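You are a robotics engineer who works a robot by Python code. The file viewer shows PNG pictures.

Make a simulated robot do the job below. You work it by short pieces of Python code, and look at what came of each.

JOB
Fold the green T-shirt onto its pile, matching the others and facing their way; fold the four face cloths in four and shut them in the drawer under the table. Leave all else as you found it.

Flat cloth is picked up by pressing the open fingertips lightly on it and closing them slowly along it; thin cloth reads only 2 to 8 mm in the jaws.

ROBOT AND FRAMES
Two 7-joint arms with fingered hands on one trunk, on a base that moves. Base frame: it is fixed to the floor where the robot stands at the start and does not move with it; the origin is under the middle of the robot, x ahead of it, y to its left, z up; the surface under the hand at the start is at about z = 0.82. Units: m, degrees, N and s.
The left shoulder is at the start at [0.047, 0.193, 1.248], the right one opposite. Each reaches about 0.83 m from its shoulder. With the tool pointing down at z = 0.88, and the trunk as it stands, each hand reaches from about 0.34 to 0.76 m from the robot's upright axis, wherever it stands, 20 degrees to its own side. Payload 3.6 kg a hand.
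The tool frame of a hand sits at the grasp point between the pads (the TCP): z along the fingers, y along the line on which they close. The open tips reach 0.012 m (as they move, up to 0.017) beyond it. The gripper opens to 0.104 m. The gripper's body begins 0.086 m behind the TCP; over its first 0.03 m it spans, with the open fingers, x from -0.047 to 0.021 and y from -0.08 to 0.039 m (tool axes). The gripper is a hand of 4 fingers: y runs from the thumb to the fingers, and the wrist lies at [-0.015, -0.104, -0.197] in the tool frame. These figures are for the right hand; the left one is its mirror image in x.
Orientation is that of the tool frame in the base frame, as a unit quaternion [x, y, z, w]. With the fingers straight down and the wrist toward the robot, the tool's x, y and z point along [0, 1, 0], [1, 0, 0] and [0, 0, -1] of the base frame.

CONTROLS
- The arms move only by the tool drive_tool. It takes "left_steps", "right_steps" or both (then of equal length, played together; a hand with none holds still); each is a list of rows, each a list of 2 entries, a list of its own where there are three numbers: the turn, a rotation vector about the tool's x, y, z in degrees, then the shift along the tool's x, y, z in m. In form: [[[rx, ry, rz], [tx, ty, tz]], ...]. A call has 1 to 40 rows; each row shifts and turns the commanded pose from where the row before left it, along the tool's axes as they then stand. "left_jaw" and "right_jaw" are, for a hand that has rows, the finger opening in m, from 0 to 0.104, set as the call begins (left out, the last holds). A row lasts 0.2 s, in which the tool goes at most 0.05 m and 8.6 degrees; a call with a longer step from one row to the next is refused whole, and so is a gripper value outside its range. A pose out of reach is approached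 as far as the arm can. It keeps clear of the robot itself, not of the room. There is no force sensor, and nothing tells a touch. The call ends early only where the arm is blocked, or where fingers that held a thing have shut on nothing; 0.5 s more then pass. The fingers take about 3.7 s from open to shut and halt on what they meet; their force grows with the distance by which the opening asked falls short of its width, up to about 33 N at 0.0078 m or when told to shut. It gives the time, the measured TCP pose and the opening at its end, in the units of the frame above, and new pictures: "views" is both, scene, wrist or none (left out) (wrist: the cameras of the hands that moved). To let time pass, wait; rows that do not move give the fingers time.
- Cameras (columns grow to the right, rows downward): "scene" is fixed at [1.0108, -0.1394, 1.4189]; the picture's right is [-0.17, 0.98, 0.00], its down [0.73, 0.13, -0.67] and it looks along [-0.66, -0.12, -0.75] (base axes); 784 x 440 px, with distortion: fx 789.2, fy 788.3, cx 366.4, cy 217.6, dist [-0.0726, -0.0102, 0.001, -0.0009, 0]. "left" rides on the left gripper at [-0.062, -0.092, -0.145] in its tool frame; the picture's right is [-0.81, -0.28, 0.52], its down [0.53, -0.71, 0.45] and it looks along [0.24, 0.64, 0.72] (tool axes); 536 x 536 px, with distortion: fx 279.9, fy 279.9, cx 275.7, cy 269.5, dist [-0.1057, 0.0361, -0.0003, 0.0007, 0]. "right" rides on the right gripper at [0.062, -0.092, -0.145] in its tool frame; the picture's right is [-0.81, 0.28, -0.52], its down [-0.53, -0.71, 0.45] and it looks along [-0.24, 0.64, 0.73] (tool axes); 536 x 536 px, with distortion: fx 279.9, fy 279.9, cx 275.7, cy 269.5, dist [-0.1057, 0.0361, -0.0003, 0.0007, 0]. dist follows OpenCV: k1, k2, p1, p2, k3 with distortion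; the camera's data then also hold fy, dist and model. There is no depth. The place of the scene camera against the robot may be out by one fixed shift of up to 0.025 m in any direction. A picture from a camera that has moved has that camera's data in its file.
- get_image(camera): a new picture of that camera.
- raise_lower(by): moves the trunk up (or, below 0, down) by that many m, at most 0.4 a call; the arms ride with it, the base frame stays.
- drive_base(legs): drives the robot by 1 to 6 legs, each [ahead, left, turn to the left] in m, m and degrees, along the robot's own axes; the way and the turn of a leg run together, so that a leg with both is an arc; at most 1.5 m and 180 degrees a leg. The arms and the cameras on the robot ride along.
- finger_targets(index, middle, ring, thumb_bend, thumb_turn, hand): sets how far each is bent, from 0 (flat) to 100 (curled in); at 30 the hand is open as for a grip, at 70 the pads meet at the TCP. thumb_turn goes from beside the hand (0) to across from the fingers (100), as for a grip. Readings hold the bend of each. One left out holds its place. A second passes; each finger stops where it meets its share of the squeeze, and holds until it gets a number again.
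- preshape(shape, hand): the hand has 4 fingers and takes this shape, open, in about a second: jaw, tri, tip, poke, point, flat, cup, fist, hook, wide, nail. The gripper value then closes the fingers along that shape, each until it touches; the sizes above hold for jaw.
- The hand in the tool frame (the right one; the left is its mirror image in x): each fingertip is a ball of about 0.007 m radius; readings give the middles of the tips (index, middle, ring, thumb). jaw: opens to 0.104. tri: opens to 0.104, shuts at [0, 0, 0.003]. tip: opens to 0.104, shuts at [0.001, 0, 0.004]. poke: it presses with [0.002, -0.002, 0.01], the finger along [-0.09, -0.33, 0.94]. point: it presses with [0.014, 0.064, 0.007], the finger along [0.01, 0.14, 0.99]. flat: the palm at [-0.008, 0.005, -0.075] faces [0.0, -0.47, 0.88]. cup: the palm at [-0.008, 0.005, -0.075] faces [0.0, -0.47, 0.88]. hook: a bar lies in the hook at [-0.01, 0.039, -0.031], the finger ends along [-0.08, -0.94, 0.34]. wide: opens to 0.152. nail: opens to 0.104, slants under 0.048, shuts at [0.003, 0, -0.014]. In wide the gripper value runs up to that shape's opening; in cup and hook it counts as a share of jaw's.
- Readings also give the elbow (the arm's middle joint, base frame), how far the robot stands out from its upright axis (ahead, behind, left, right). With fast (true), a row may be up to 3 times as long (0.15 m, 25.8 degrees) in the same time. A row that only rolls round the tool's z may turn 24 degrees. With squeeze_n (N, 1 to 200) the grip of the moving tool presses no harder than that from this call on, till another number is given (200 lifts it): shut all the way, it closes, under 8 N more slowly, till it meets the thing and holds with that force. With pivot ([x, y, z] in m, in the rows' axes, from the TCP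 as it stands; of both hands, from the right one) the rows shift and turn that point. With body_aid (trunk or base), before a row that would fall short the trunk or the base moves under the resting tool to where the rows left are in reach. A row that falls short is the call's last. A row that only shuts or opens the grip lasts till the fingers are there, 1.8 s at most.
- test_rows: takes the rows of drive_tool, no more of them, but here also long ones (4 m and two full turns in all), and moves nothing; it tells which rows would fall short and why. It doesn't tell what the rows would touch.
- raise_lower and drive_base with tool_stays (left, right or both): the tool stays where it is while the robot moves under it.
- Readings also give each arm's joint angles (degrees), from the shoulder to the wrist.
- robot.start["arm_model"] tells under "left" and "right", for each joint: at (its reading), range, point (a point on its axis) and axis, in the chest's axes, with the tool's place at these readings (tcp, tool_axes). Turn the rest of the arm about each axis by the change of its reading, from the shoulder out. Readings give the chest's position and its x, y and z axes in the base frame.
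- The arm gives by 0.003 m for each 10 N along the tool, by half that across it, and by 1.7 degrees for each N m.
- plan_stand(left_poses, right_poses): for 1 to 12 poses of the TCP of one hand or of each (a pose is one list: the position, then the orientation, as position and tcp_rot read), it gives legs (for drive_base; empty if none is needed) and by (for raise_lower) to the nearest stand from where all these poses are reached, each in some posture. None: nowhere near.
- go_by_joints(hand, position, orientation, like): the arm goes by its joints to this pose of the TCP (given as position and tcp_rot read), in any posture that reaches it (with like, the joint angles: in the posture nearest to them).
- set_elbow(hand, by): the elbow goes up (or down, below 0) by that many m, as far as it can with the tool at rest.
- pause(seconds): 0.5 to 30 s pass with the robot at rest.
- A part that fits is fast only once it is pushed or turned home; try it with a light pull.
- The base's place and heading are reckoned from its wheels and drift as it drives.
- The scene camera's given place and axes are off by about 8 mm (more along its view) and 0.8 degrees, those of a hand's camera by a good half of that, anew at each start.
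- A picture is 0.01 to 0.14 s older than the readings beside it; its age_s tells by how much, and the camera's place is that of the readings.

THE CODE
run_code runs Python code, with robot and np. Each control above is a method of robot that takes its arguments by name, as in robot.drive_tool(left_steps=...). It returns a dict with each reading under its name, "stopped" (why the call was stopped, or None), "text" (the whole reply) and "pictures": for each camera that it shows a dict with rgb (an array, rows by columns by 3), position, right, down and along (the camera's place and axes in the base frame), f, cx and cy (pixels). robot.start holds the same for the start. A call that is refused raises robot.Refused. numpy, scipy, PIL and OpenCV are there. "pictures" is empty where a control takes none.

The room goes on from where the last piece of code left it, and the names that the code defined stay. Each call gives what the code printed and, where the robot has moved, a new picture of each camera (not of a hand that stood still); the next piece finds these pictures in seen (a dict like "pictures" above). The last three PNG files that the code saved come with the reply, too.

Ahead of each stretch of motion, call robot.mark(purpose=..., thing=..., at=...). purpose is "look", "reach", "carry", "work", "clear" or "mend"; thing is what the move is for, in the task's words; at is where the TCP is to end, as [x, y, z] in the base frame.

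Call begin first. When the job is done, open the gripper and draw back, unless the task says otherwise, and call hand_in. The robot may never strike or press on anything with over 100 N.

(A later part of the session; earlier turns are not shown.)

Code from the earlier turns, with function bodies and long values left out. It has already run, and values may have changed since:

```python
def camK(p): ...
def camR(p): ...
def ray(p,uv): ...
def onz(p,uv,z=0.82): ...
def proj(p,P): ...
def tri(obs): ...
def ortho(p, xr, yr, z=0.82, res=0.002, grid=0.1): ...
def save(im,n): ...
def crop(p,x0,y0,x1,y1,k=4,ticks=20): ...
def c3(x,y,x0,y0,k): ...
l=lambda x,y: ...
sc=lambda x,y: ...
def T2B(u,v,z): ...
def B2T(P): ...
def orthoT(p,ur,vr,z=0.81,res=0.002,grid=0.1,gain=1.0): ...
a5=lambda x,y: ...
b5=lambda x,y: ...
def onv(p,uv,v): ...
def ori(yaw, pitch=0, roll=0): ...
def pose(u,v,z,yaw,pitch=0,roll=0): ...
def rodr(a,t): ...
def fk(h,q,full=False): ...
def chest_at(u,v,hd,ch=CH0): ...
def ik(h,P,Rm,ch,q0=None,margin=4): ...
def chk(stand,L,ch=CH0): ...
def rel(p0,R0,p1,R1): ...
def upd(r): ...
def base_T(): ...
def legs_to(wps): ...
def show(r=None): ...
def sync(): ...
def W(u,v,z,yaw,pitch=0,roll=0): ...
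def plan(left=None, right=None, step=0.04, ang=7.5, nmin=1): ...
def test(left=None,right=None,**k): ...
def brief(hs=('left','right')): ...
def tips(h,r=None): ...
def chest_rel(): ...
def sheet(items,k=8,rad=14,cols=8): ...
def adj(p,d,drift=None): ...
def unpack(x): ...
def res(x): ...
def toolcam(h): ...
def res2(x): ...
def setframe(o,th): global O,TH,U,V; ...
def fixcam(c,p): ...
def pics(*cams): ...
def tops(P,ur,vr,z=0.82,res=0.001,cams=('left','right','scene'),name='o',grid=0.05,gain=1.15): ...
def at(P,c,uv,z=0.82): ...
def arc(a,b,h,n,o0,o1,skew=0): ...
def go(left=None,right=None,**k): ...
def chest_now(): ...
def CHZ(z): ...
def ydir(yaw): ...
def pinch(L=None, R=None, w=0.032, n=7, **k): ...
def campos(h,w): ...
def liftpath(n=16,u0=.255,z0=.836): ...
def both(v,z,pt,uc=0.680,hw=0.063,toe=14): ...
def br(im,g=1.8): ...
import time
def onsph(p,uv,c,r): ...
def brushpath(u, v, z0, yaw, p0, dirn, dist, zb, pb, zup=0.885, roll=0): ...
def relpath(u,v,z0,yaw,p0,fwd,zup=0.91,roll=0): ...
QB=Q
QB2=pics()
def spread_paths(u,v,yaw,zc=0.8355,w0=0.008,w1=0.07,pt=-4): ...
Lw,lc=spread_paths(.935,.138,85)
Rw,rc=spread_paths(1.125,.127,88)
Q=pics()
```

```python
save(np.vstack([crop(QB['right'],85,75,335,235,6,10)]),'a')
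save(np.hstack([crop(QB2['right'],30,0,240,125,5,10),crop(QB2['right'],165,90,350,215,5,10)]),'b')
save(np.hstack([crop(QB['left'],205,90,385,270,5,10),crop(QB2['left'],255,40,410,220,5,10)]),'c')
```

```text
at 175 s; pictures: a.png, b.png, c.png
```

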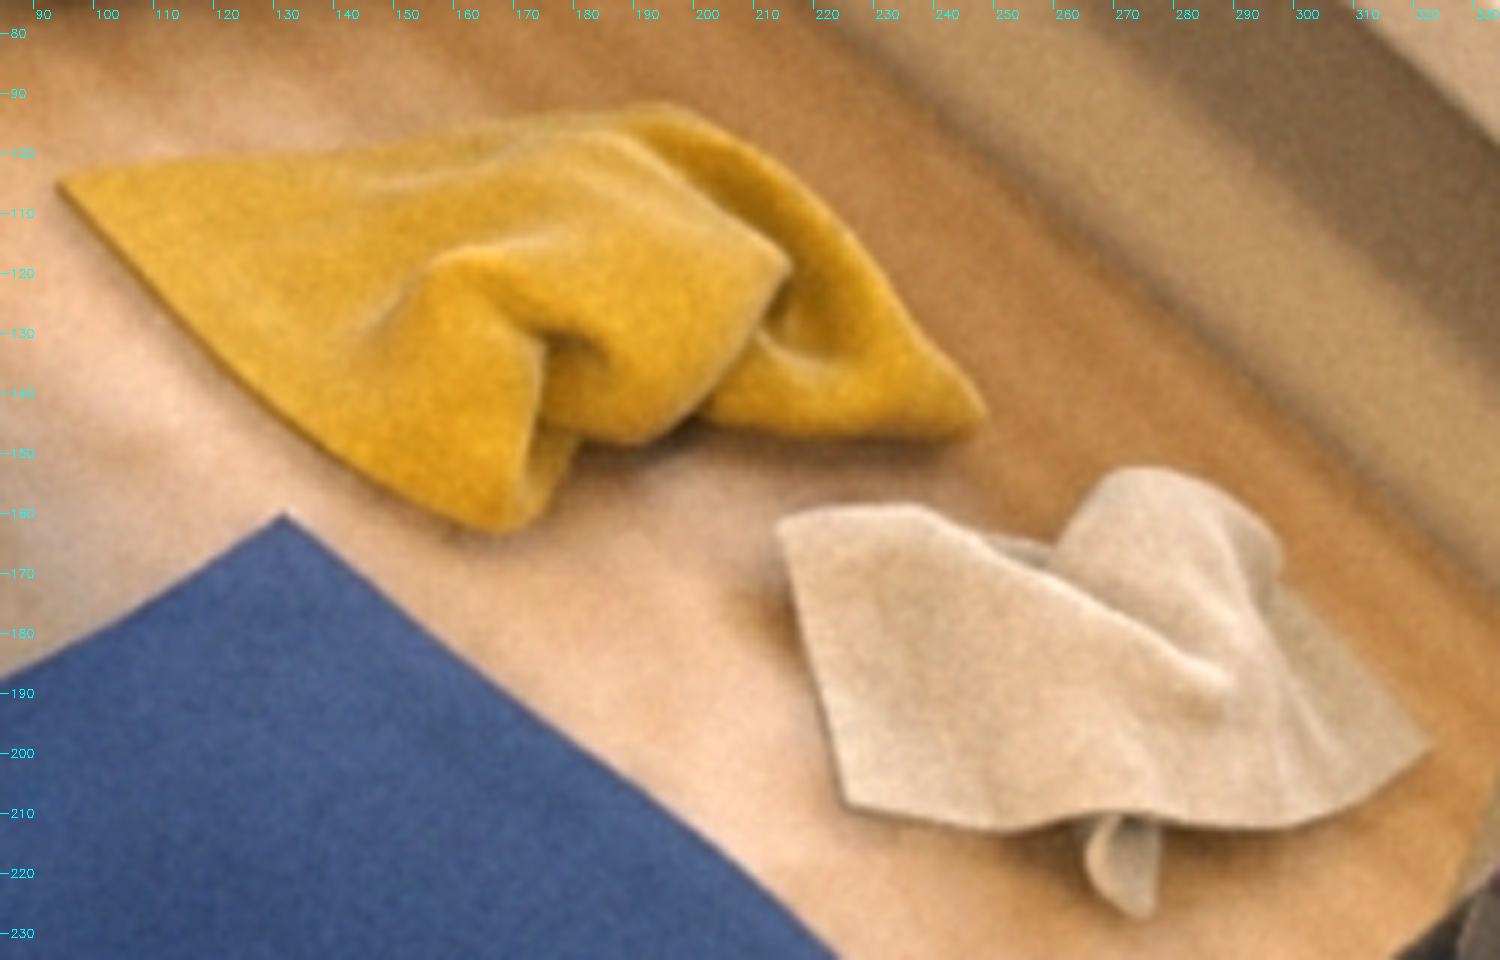

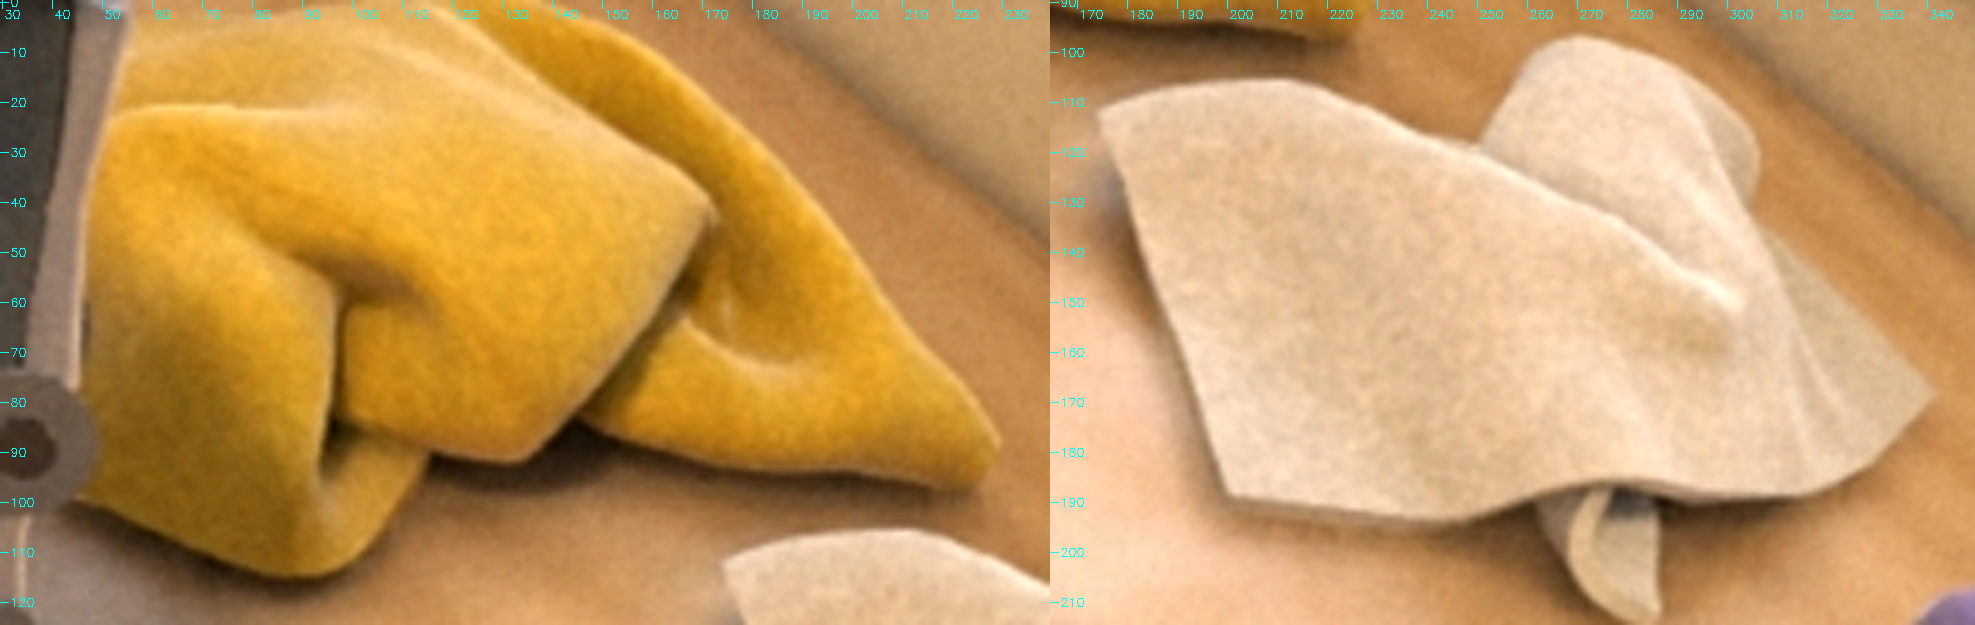

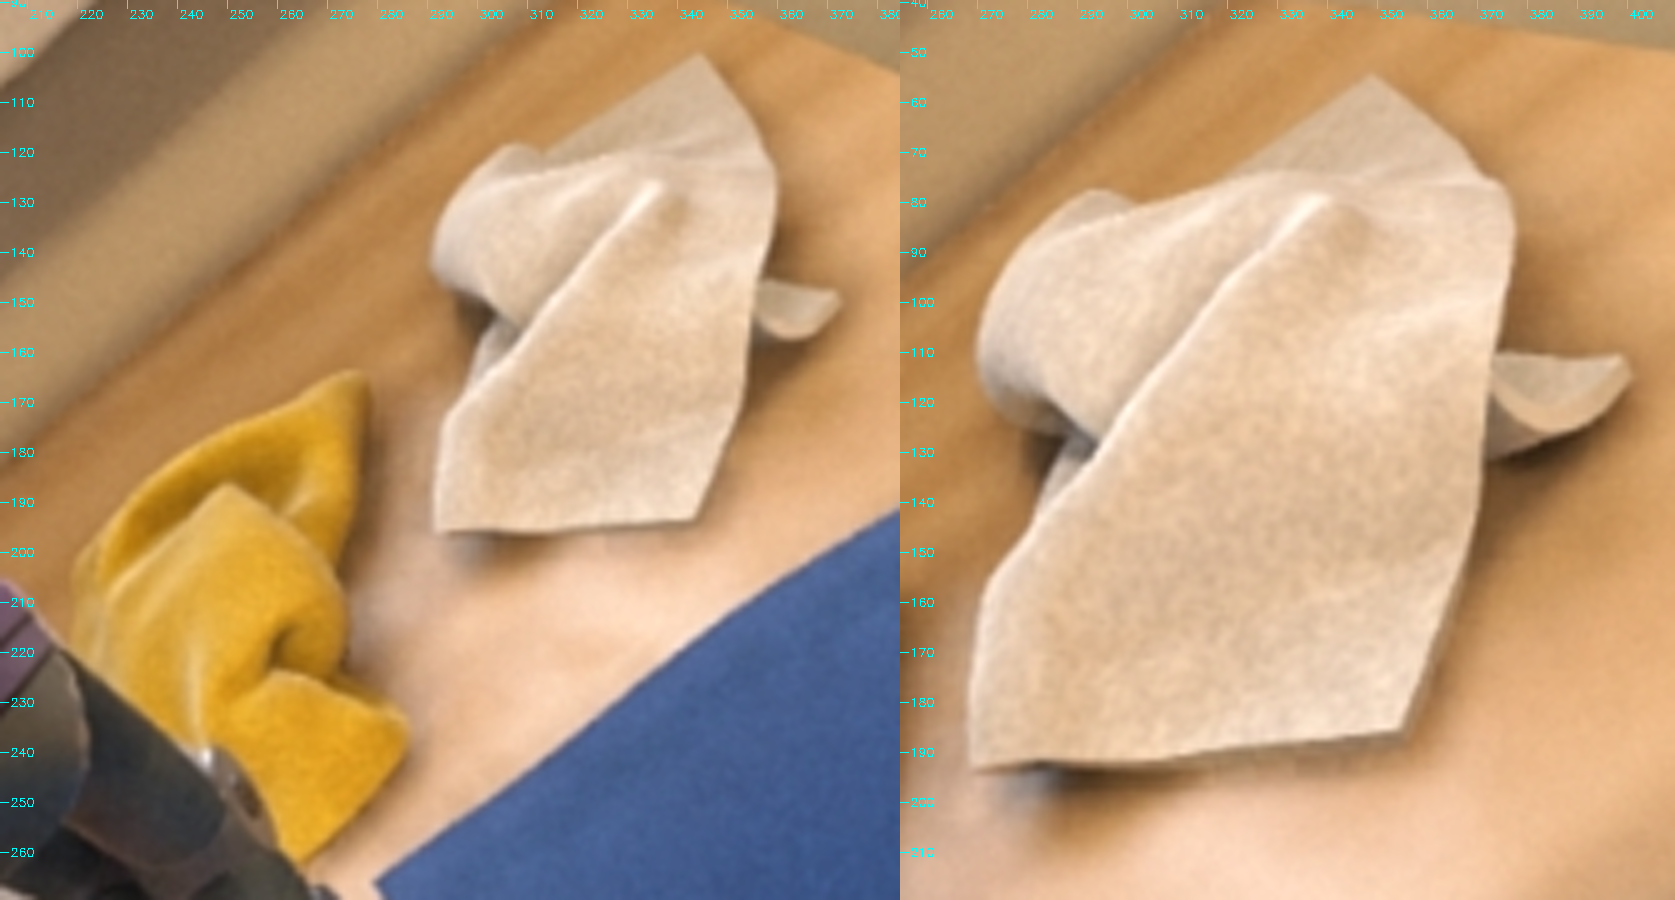

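```python
yw=-2.5;gl=(.918,.106,.8315,yw,0.012)
LA=[W(.925,.106,.885,40),W(.918,.106,.86,yw),W(.918,.106,.8315,yw)];RA=[W(1.11,.115,.88,92),W(1.105,.122,.865,95),W(1.105,.122,.8365,95)]
c0=np.array(gl[:2])+ydir(yw)*0.012;c1=c0+ydir(yw)*0.180
Lw=arc((*c0,.835),(*c1,.851),.068,12,(yw,0),(yw,-12))
Rw=[W(1.105,.122,.85,95),W(1.12,.125,.88,95),W(1.15,.13,.91,95),W(1.185,.14,.93,95),W(1.22,.15,.945,95),W(1.25,.16,.95,95)]+[W(1.27,.165,.95,95)]*6
test(left=LA+Lw,right=RA+Rw,ang=8.3)
robot.mark(purpose='reach',thing='blue face cloth',at=list(T2B(*gl[:3])))
go(left=LA,right=RA,lj=0.03,rj=0.012,ang=8.3,step=[.03,.03,.01])
go(left=[W(*(np.array(gl[:2])+ydir(yw)*.012*min(1,(i+1)/4)),.8315,yw) for i in range(6)],lj=0)
Q=pics();tops(Q,(0.83,1.22),(-0.03,0.33),res=0.0006,z=0.825,cams=('left','right'),gain=1.2)
```

```text
27 rows: every row is in reach
left fingertips at the last pose, as now bent (base frame): [[1.403, -0.785, 0.839], [1.41, -0.769, 0.839], [1.417, -0.755, 0.842], [1.331, -0.746, 0.857]]
right fingertips at the last pose, as now bent (base frame): [[1.55, -0.718, 0.946], [1.566, -0.722, 0.946], [1.583, -0.726, 0.948], [1.531, -0.8, 0.947]]
l [0.9199 0.1056 0.8351] err mm [ 1.9 -0.4  3.6] deg [-0.7  0.2  0. ] w 0.0273 bend [59.0, 59.0, 59.0, 61.0, 100.0] tipz [0.0043, 0.0034, 0.0013, 0.0041] tipy [0.0209, 0.021, 0.0222, -0.0231] el [ 0.62 -0.08  1.08]
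r [1.106  0.1219 0.8376] err mm [ 1.  -0.1  1.1] deg [ 0.2 -0.  -0. ] w 0.0114 bend [65.0, 66.0, 65.0, 66.0, 100.0] tipz [0.0042, 0.002, -0.0003, 0.0028] tipy [0.0119, 0.0132, 0.0144, -0.0135] el [ 1.38 -0.12  0.99]
l [0.933  0.1057 0.8359] err mm [3.  0.2 4.4] deg [-0.7  0.2  0. ] w 0.0 bend [68.0, 70.0, 72.0, 70.0, 100.0] tipz [0.0047, 0.0048, 0.0007, 0.0046] tipy [0.0064, 0.0046, 0.0003, -0.0086] el [ 0.62 -0.07  1.08]
at 180 s; pictures: scene, right, left, o.png
```

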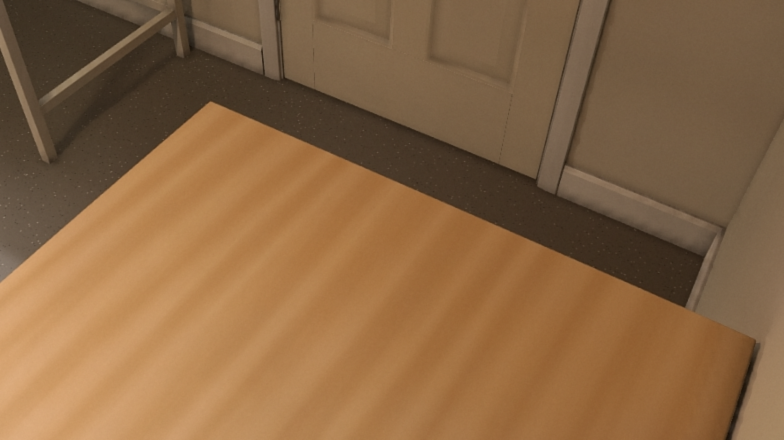

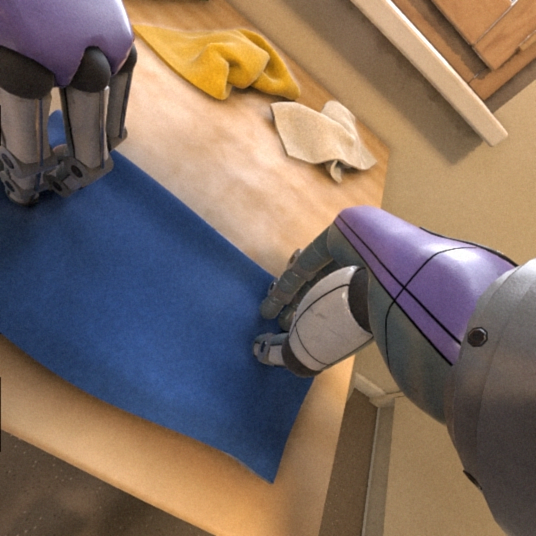

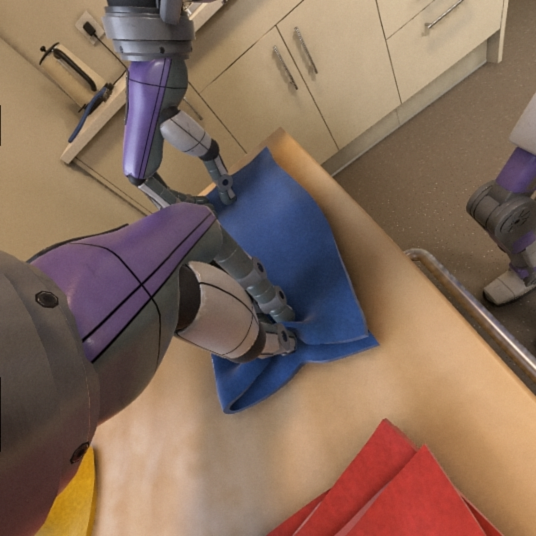

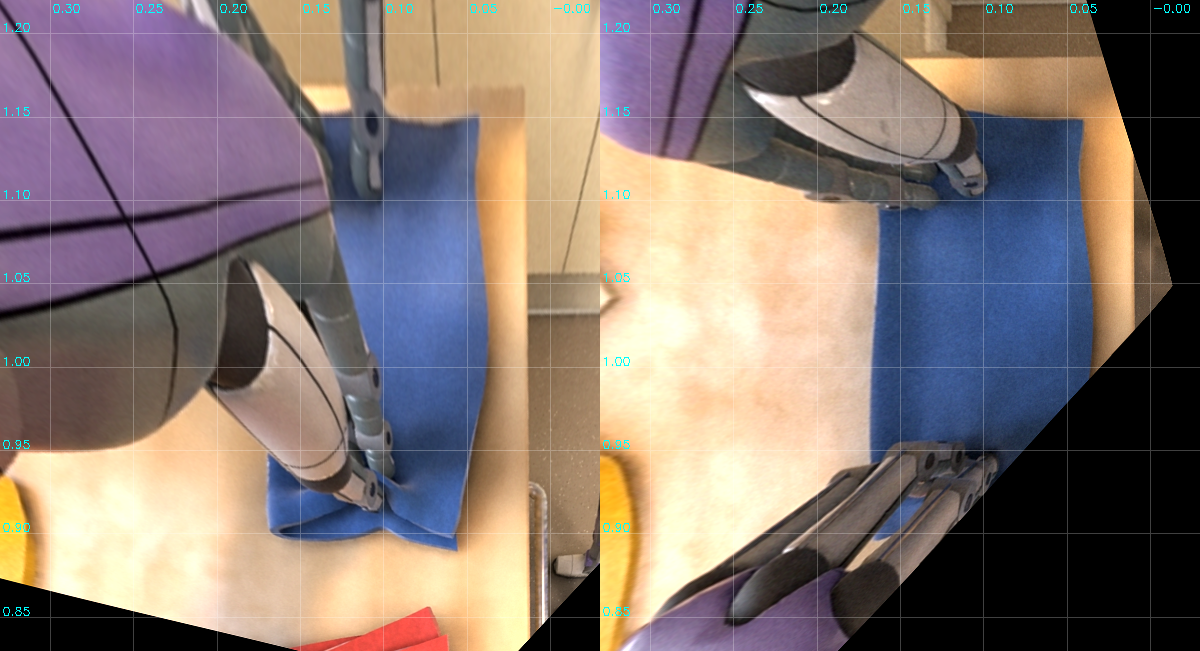

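```python
save(br(crop(Q['left'],200,280,400,430,7),1.7),'a')
```

```text
at 180 s; pictures: a.png
```

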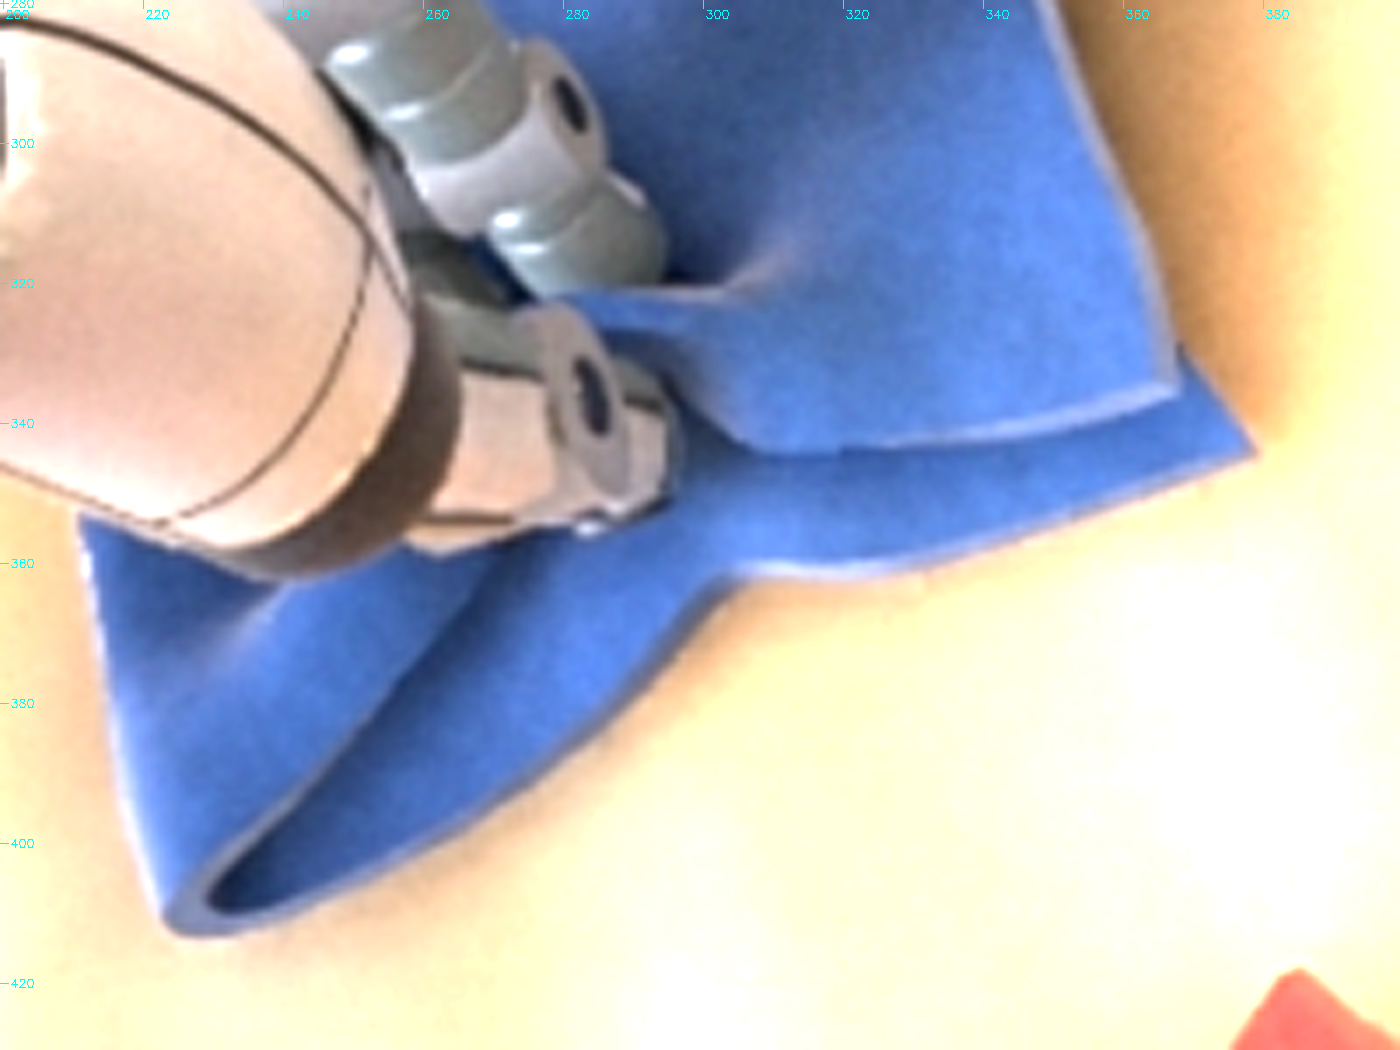

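```python
robot.mark(purpose='mend',thing='blue face cloth',at=list(T2B(.917,.106,.831)))
go(left=[W(.93-.003*i,.106,.836+.003*i,yw,i*1.2) for i in range(7)],lj=0.036)
time.sleep(0.5)
Q=pics('left');tops(Q,(0.83,1.1),(0.0,0.25),res=0.0004,z=0.824,cams=('left',),gain=1.4)
```

```text
l [0.9126 0.1064 0.8545] err mm [0.6 0.4 0.5] deg [-0.2  0.1  0.1] w 0.0383 bend [56.0, 56.0, 56.0, 55.0, 100.0] tipz [0.0027, 0.0038, 0.0, 0.0029] tipy [0.0267, 0.0254, 0.0256, -0.026] el [ 0.6  -0.09  1.08]
at 182 s; pictures: scene, left, o.png
```

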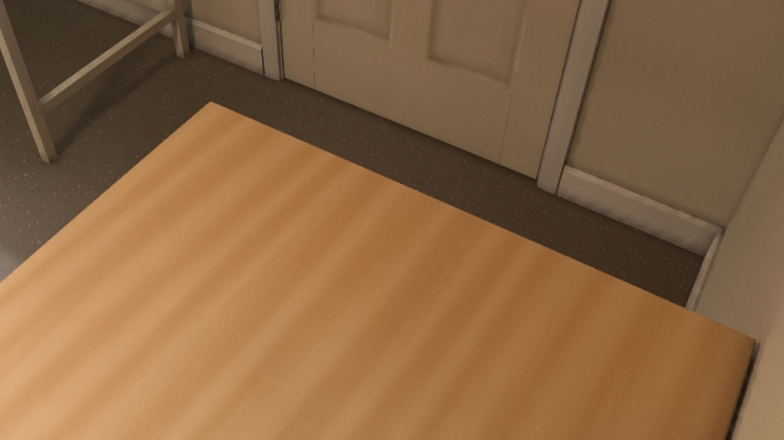

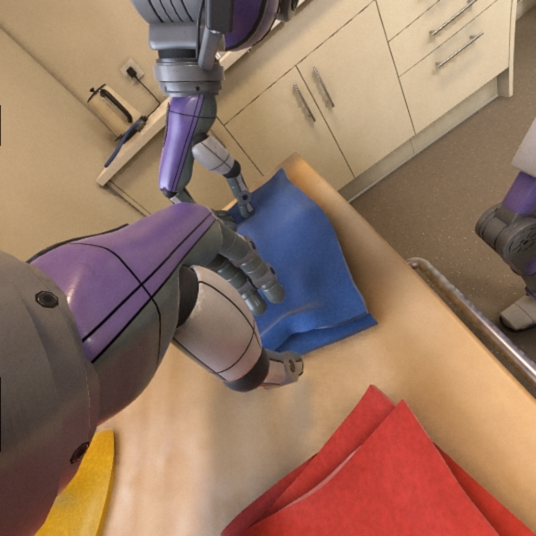

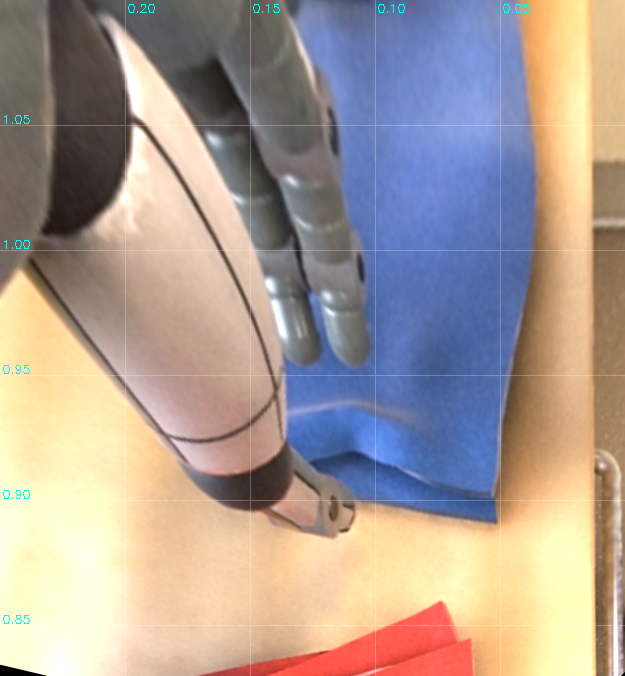

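```python
go(left=[W(.919,.105,.843,yw,7),W(.919,.105,.8305,yw,7)],lj=0.044,step=0.006)
go(left=[W(.919+.018*t,.105-.001*t,.8305+.0005*t,yw,7+8*t) for t in (.15,.3,.45,.6,.75,.9,1,1,1)],lj=0)
Q=pics('left');save(br(crop(Q['left'],200,260,400,430,6),1.7),'a')
```

```text
l [0.9197 0.1051 0.8348] err mm [0.7 0.1 4.3] deg [-0.1  0.2  0. ] w 0.0444 bend [54.0, 53.0, 53.0, 52.0, 100.0] tipz [0.0026, 0.0038, -0.0001, 0.0036] tipy [0.0288, 0.0283, 0.0302, -0.0302] el [ 0.61 -0.09  1.08]
l [0.9376 0.1056 0.8361] err mm [0.6 1.6 5.1] deg [-0.   0.4 -0.1] w 0.0 bend [70.0, 71.0, 72.0, 67.0, 100.0] tipz [0.0039, 0.0037, 0.0004, 0.0043] tipy [0.0035, 0.0045, 0.0006, -0.015] el [ 0.61 -0.1   1.06]
at 186 s; pictures: scene, left, a.png
```

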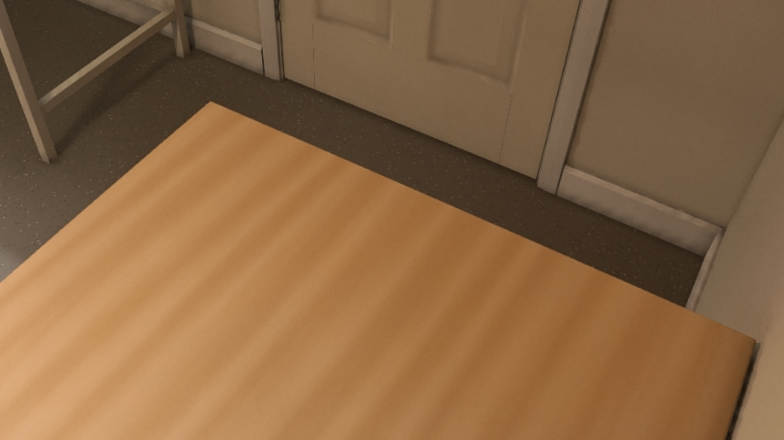

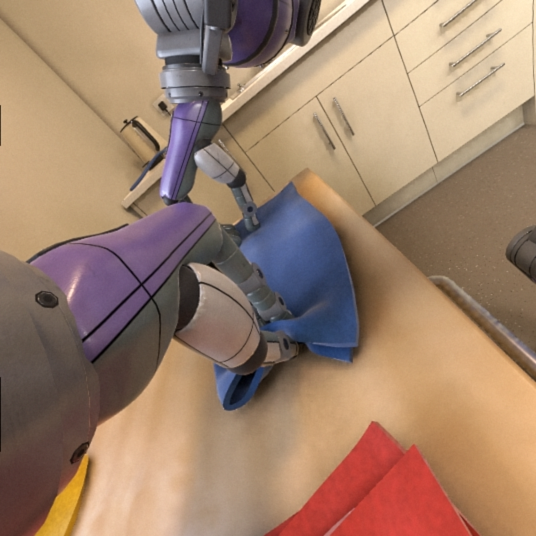

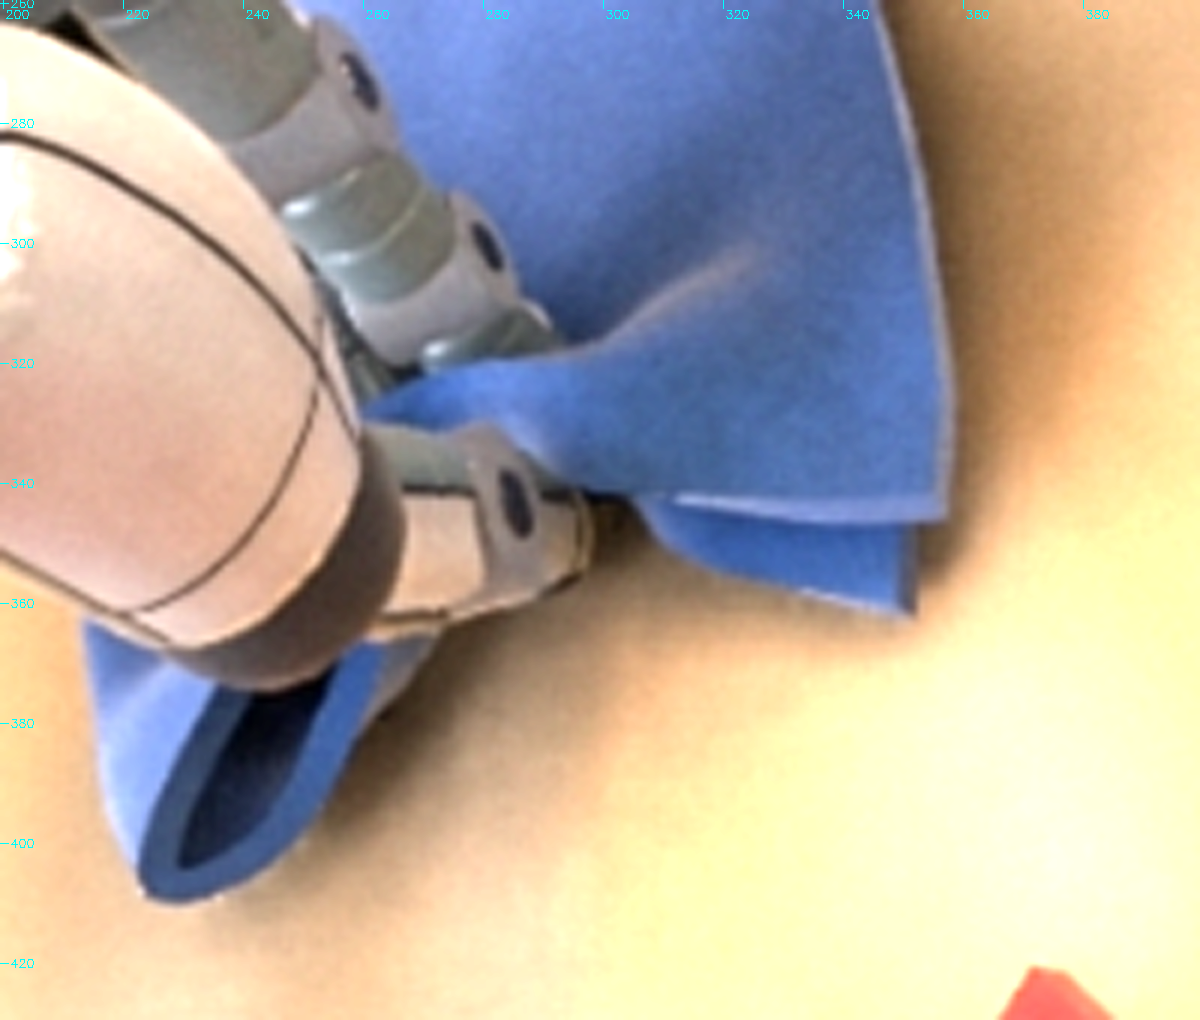

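```python
c0=np.array([.937,.105]);c1=np.array([1.108,.099])
Lw=arc((*c0,.836),(*c1,.851),.064,12,(yw,15),(yw,-12))
Rw=[W(1.105,.122,.855,95),W(1.125,.125,.885,95),W(1.155,.13,.91,95),W(1.19,.14,.93,95),W(1.225,.15,.945,95),W(1.26,.16,.95,95)]+[W(1.285,.165,.95,95)]*6
test(left=Lw,right=Rw)
robot.mark(purpose='work',thing='blue face cloth',at=list(Lw[-1][0]))
go(left=Lw,right=Rw)
Q=pics();tops(Q,(0.9,1.25),(-0.03,0.3),res=0.0006,z=0.827,cams=('left','right'),gain=1.3)
```

```text
13 rows: every row is in reach
left fingertips at the last pose, as now bent (base frame): [[1.368, -0.767, 0.847], [1.376, -0.753, 0.847], [1.379, -0.736, 0.85], [1.356, -0.756, 0.851]]
right fingertips at the last pose, as now bent (base frame): [[1.555, -0.75, 0.946], [1.572, -0.755, 0.946], [1.588, -0.759, 0.95], [1.553, -0.778, 0.947]]
l [1.1094 0.0992 0.8513] err mm [1.4 0.2 0.3] deg [-0.2 -0.3 -0.1] w 0.0 bend [70.0, 71.0, 72.0, 68.0, 100.0] tipz [0.004, 0.0038, 0.0005, 0.0039] tipy [0.0016, 0.0019, -0.0006, -0.0124] el [0.78 0.01 1.09]
r [1.2857 0.1652 0.9499] err mm [ 0.7  0.2 -0.1] deg [ 0.2 -0.  -0. ] w 0.0123 bend [66.0, 66.0, 65.0, 65.0, 100.0] tipz [0.0042, 0.0044, -0.0003, 0.0028] tipy [0.0119, 0.0129, 0.0144, -0.0135] el [ 1.49 -0.16  1.1 ]
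at 189 s; pictures: scene, right, left, o.png
```

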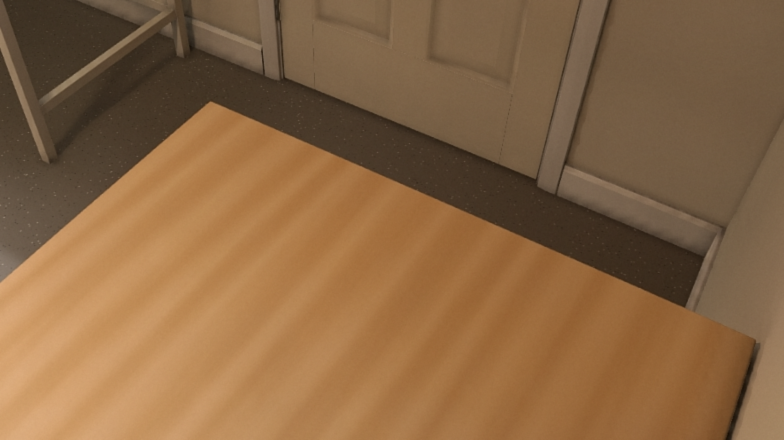

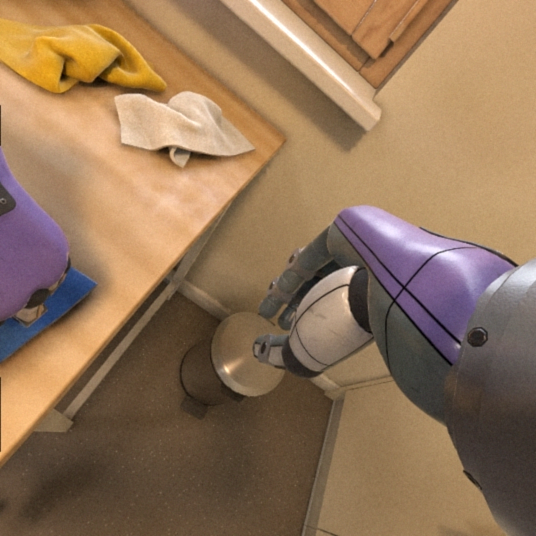

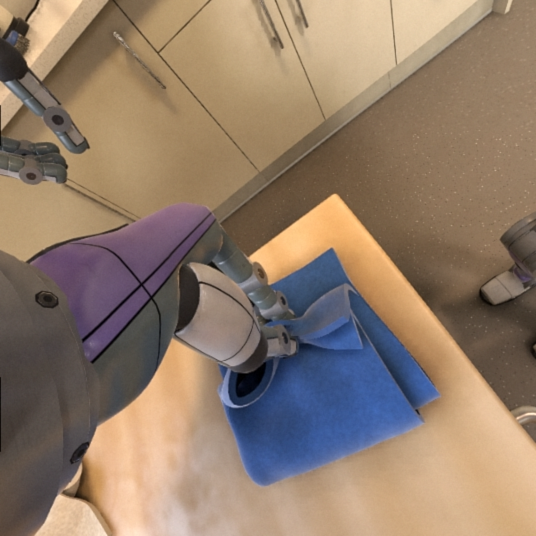

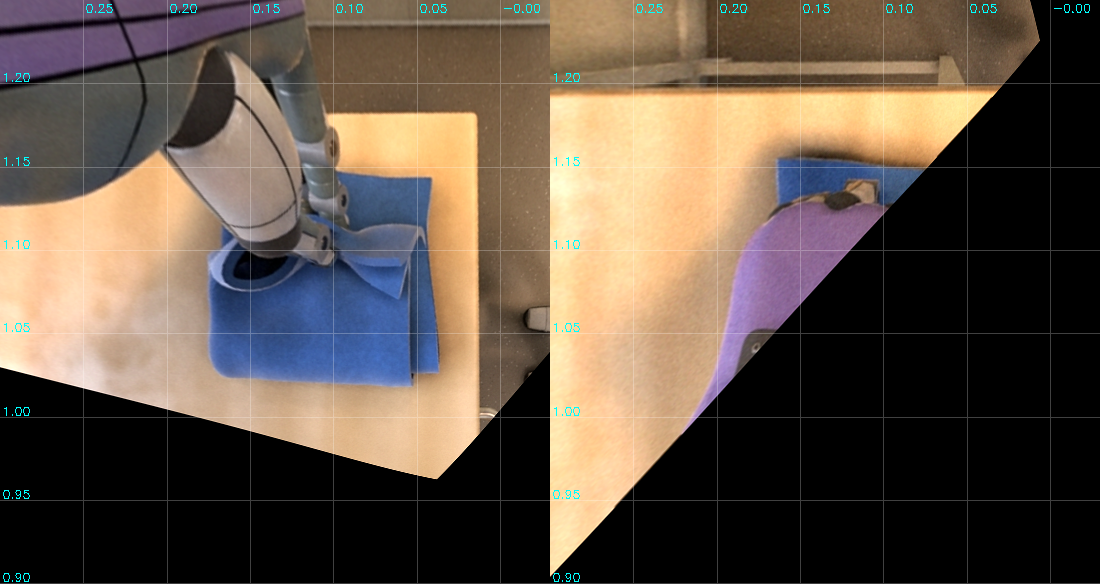

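```python
Lw=relpath(1.112,.099,.851,yw,-12,0.015,zup=0.915)
robot.mark(purpose='clear',thing='blue face cloth',at=list(Lw[-1][0]))
go(left=Lw,lj=0.06)
time.sleep(1.2)
Q=pics();tops(Q,(0.9,1.25),(-0.03,0.3),res=0.0006,z=0.829,cams=('left','right'),gain=1.3)
```

```text
l [1.1282 0.0987 0.9151] err mm [1.2 0.3 0.1] deg [-0.1  0.1 -0.2] w 0.0596 bend [47.0, 47.0, 47.0, 48.0, 99.0] tipz [0.0043, 0.0033, 0.0007, 0.0024] tipy [0.037, 0.0371, 0.0383, -0.0389] el [0.75 0.01 1.1 ]
at 192 s; pictures: scene, left, o.png
```

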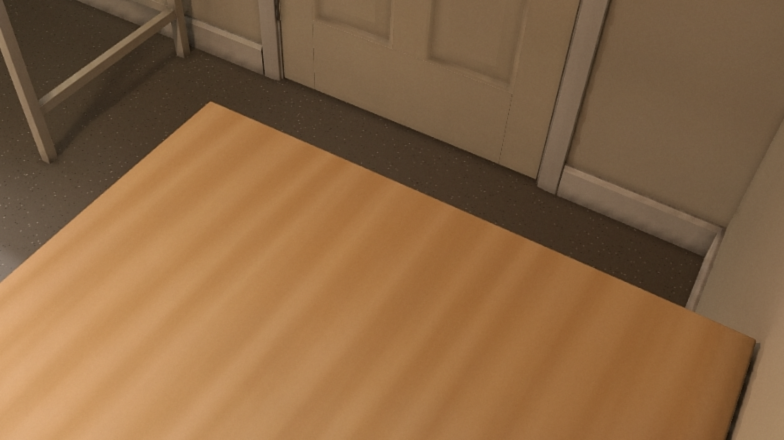

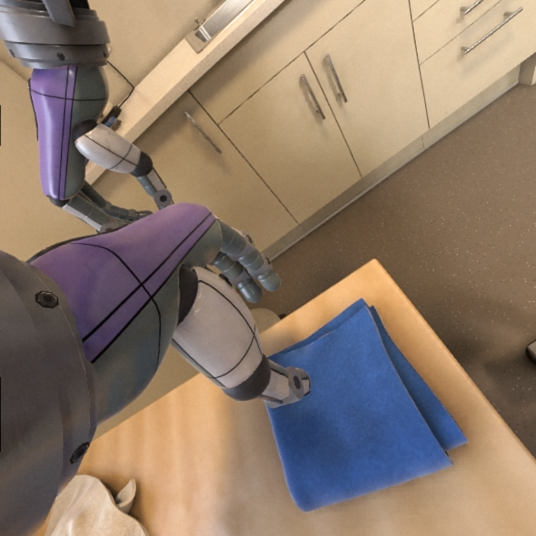

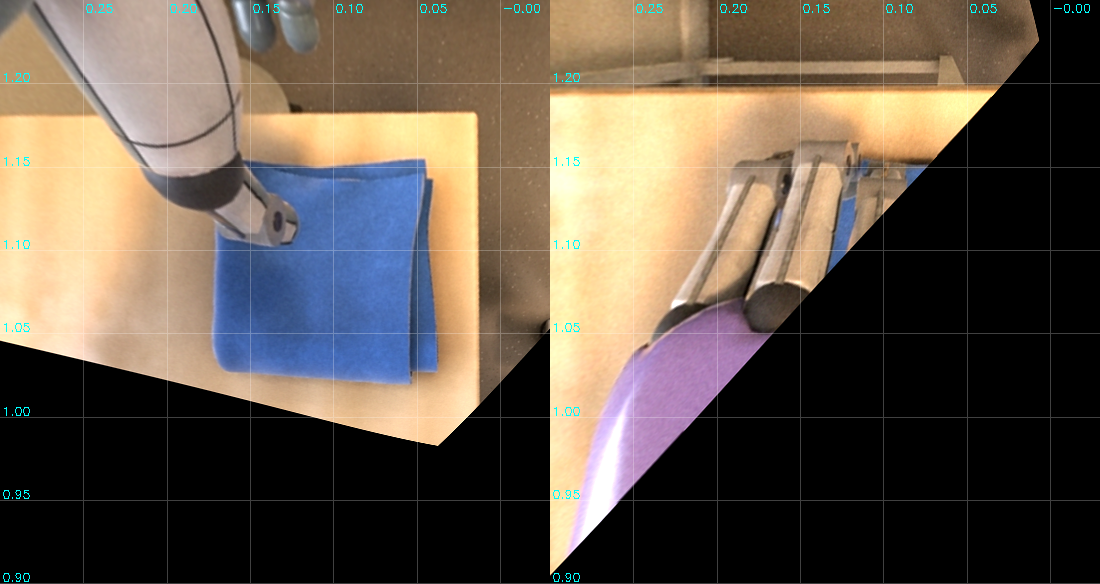

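```python
robot.mark(purpose='reach',thing='yellow face cloth',at=list(T2B(.84,.345,.83)))
go(left=[W(1.02,.11,.94,40),W(.90,.13,.96,80)],right=[W(1.29,.18,.95,92),W(1.30,.20,.95,90)],lj=0.03,rj=0.034,step=0.045,ang=8.3)
r=upd(robot.drive_base(legs=legs_to([(0.53,-0.32,90)])));show();sync()
Q=pics();tops(Q,(0.45,1.1),(-0.03,0.62),res=0.0008,z=0.822,cams=('left','right'),gain=1.1)
```

```text
l [0.9003 0.1302 0.9606] err mm [0.3 0.2 0.6] deg [ 0.1 -0.4 -0.1] w 0.0297 bend [58.0, 59.0, 58.0, 58.0, 100.0] tipz [0.004, 0.0045, -0.0002, 0.0035] tipy [0.0222, 0.0228, 0.0222, -0.0229] el [ 0.6  -0.08  1.12]
r [1.3011 0.1999 0.949 ] err mm [ 1.1 -0.1 -1. ] deg [0.2 0.1 0.1] w 0.0337 bend [57.0, 57.0, 57.0, 58.0, 100.0] tipz [0.0033, 0.0039, -0.0003, 0.0021] tipy [0.0237, 0.0238, 0.0246, -0.025] el [ 1.47 -0.14  1.08]
stopped: None t 199.3 base [ 0.53  -0.317 90.019] out [0.59, 0.26, 0.49, 0.53] trunk [-0.437, 0.1] chest [ 0.5303 -0.2765  1.2141] pitch 24.8
  left [0.4119 0.1436 0.9605] w 0.0297 q [90.3, 51.5, -72.4, 129.4, 44.1, -81.2, 64.5] el [ 0.109 -0.06   1.124]
  right [0.8124 0.212  0.9496] w 0.0337 q [63.7, 59.4, -36.4, 112.0, 47.4, -75.4, 39.1] el [ 0.981 -0.129  1.085]
at 199 s; pictures: scene, right, left, o.png
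```

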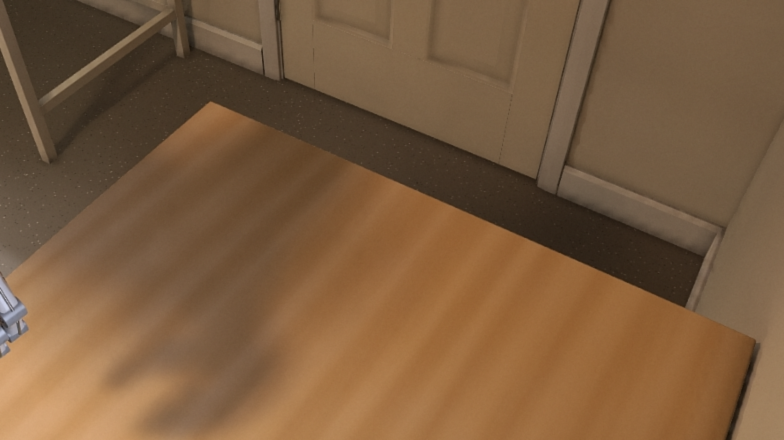

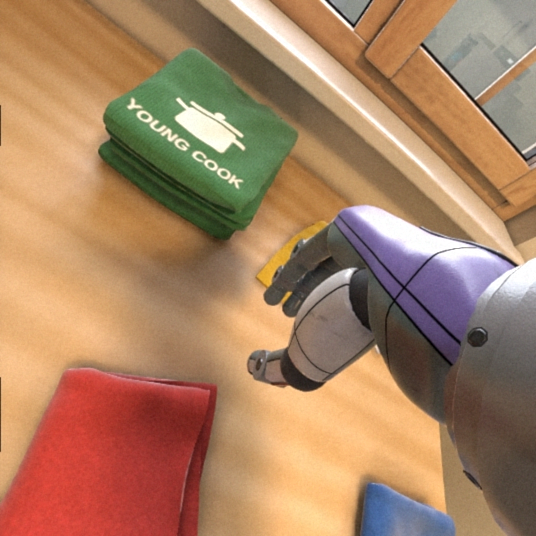

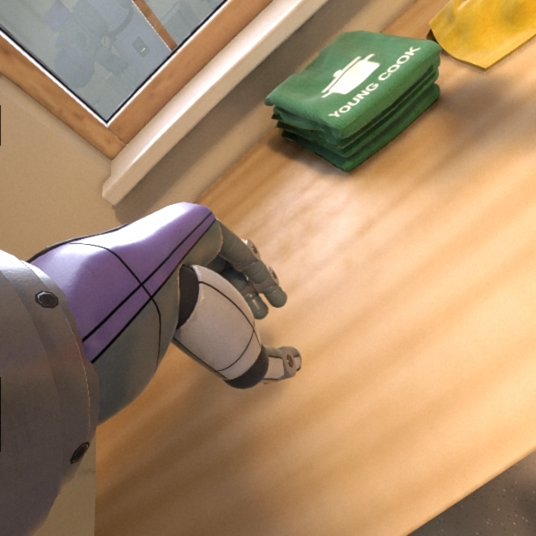

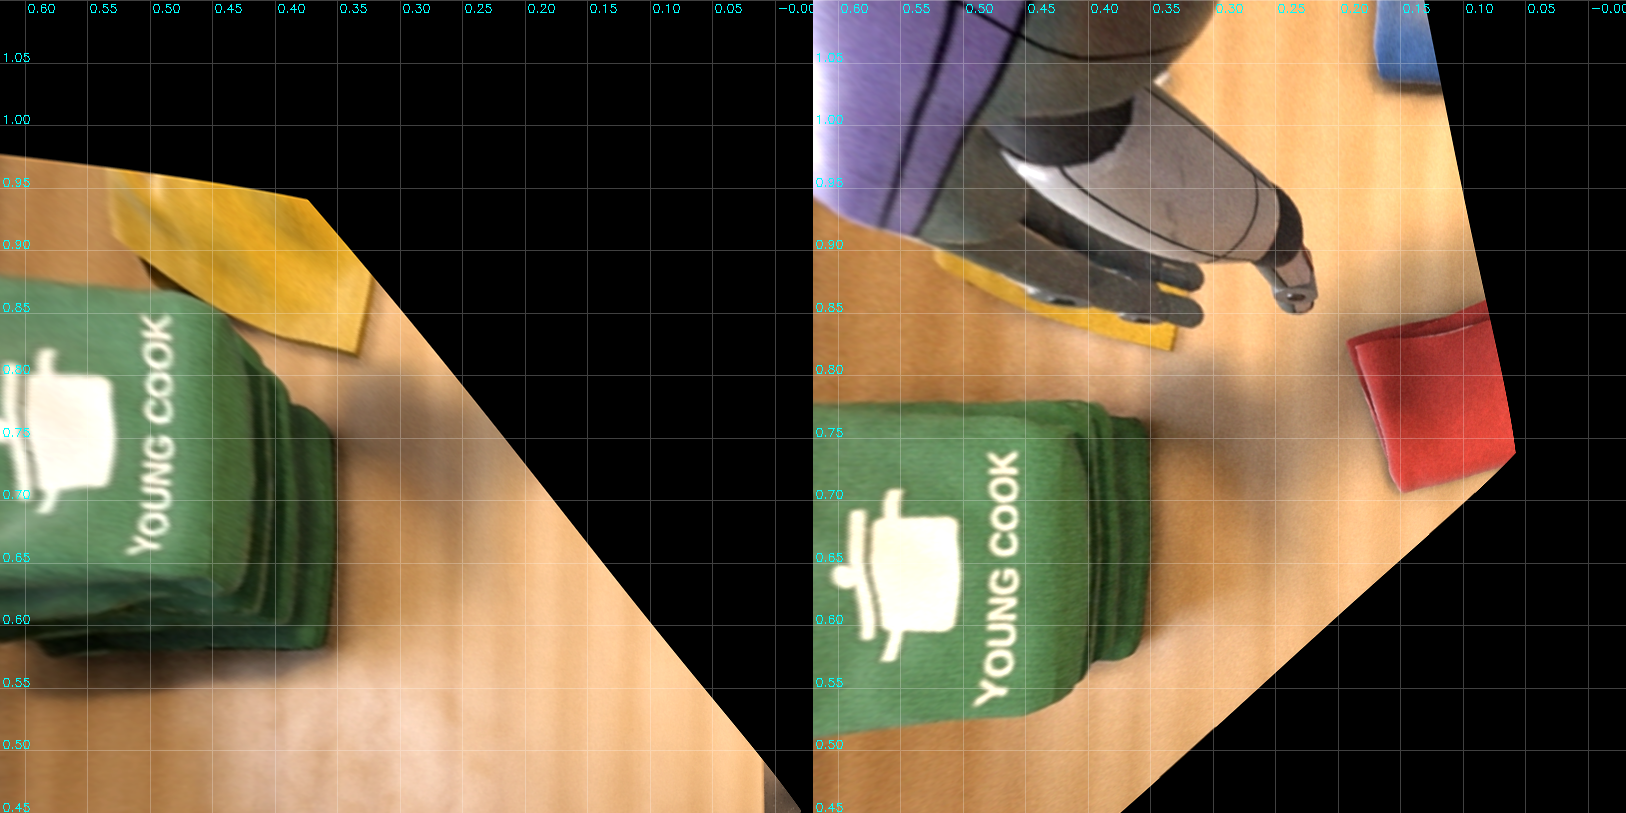

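```python
gr=(.835,.353,.8315,62,-0.0)
RA=[W(.83,.32,.90,70),W(.835,.353,.855,62)]
RU=[W(.838,.36,.87,62,3),W(.85,.37,.96,68,12),W(.85,.36,1.06,80,25),W(.83,.33,1.15,95,35),W(.77,.29,1.20,110,40),W(.62,.25,1.21,125,40)]
test(right=RA+[W(*gr[:4])]+RU)
robot.mark(purpose='reach',thing='yellow face cloth',at=list(T2B(*gr[:3])))
go(right=RA,step=0.035,quiet=True)
pinch(R=(.835,.353,.8315,62,0.008),w=0.034)
robot.mark(purpose='carry',thing='yellow face cloth',at=list(RU[-1][0]))
go(right=RU[:2],step=0.025)
```

```text
24 rows: every row is in reach
right fingertips at the last pose, as now bent (base frame): [[0.959, -0.42, 1.222], [0.975, -0.416, 1.222], [0.993, -0.415, 1.225], [0.974, -0.456, 1.191]]
r [0.8347 0.3536 0.8341] err mm [-0.3  0.6  2.6] deg [-0.3 -0.1  0.1] w 0.0339 bend [57.0, 57.0, 57.0, 58.0, 100.0] tipz [0.0033, 0.0031, -0.0003, 0.0021] tipy [0.0237, 0.0238, 0.0246, -0.025] el [ 0.86 -0.03  1.04]
r [0.8385 0.361  0.8351] err mm [-0.2  1.   3.6] deg [-0.4 -0.1  0.1] w 0.0 bend [68.0, 70.0, 72.0, 70.0, 100.0] tipz [0.0057, 0.0055, 0.0008, 0.0047] tipy [0.004, 0.0046, -0.0003, -0.0115] el [ 0.85 -0.02  1.04]
r [0.8494 0.37   0.9604] err mm [-0.6 -0.   0.4] deg [-0.1  0.1 -0. ] w 0.0 bend [69.0, 71.0, 72.0, 70.0, 100.0] tipz [0.0057, 0.0042, 0.0008, 0.0038] tipy [0.004, 0.0029, -0.0003, -0.0069] el [ 0.9  -0.04  1.07]
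at 205 s; pictures: scene, right
```

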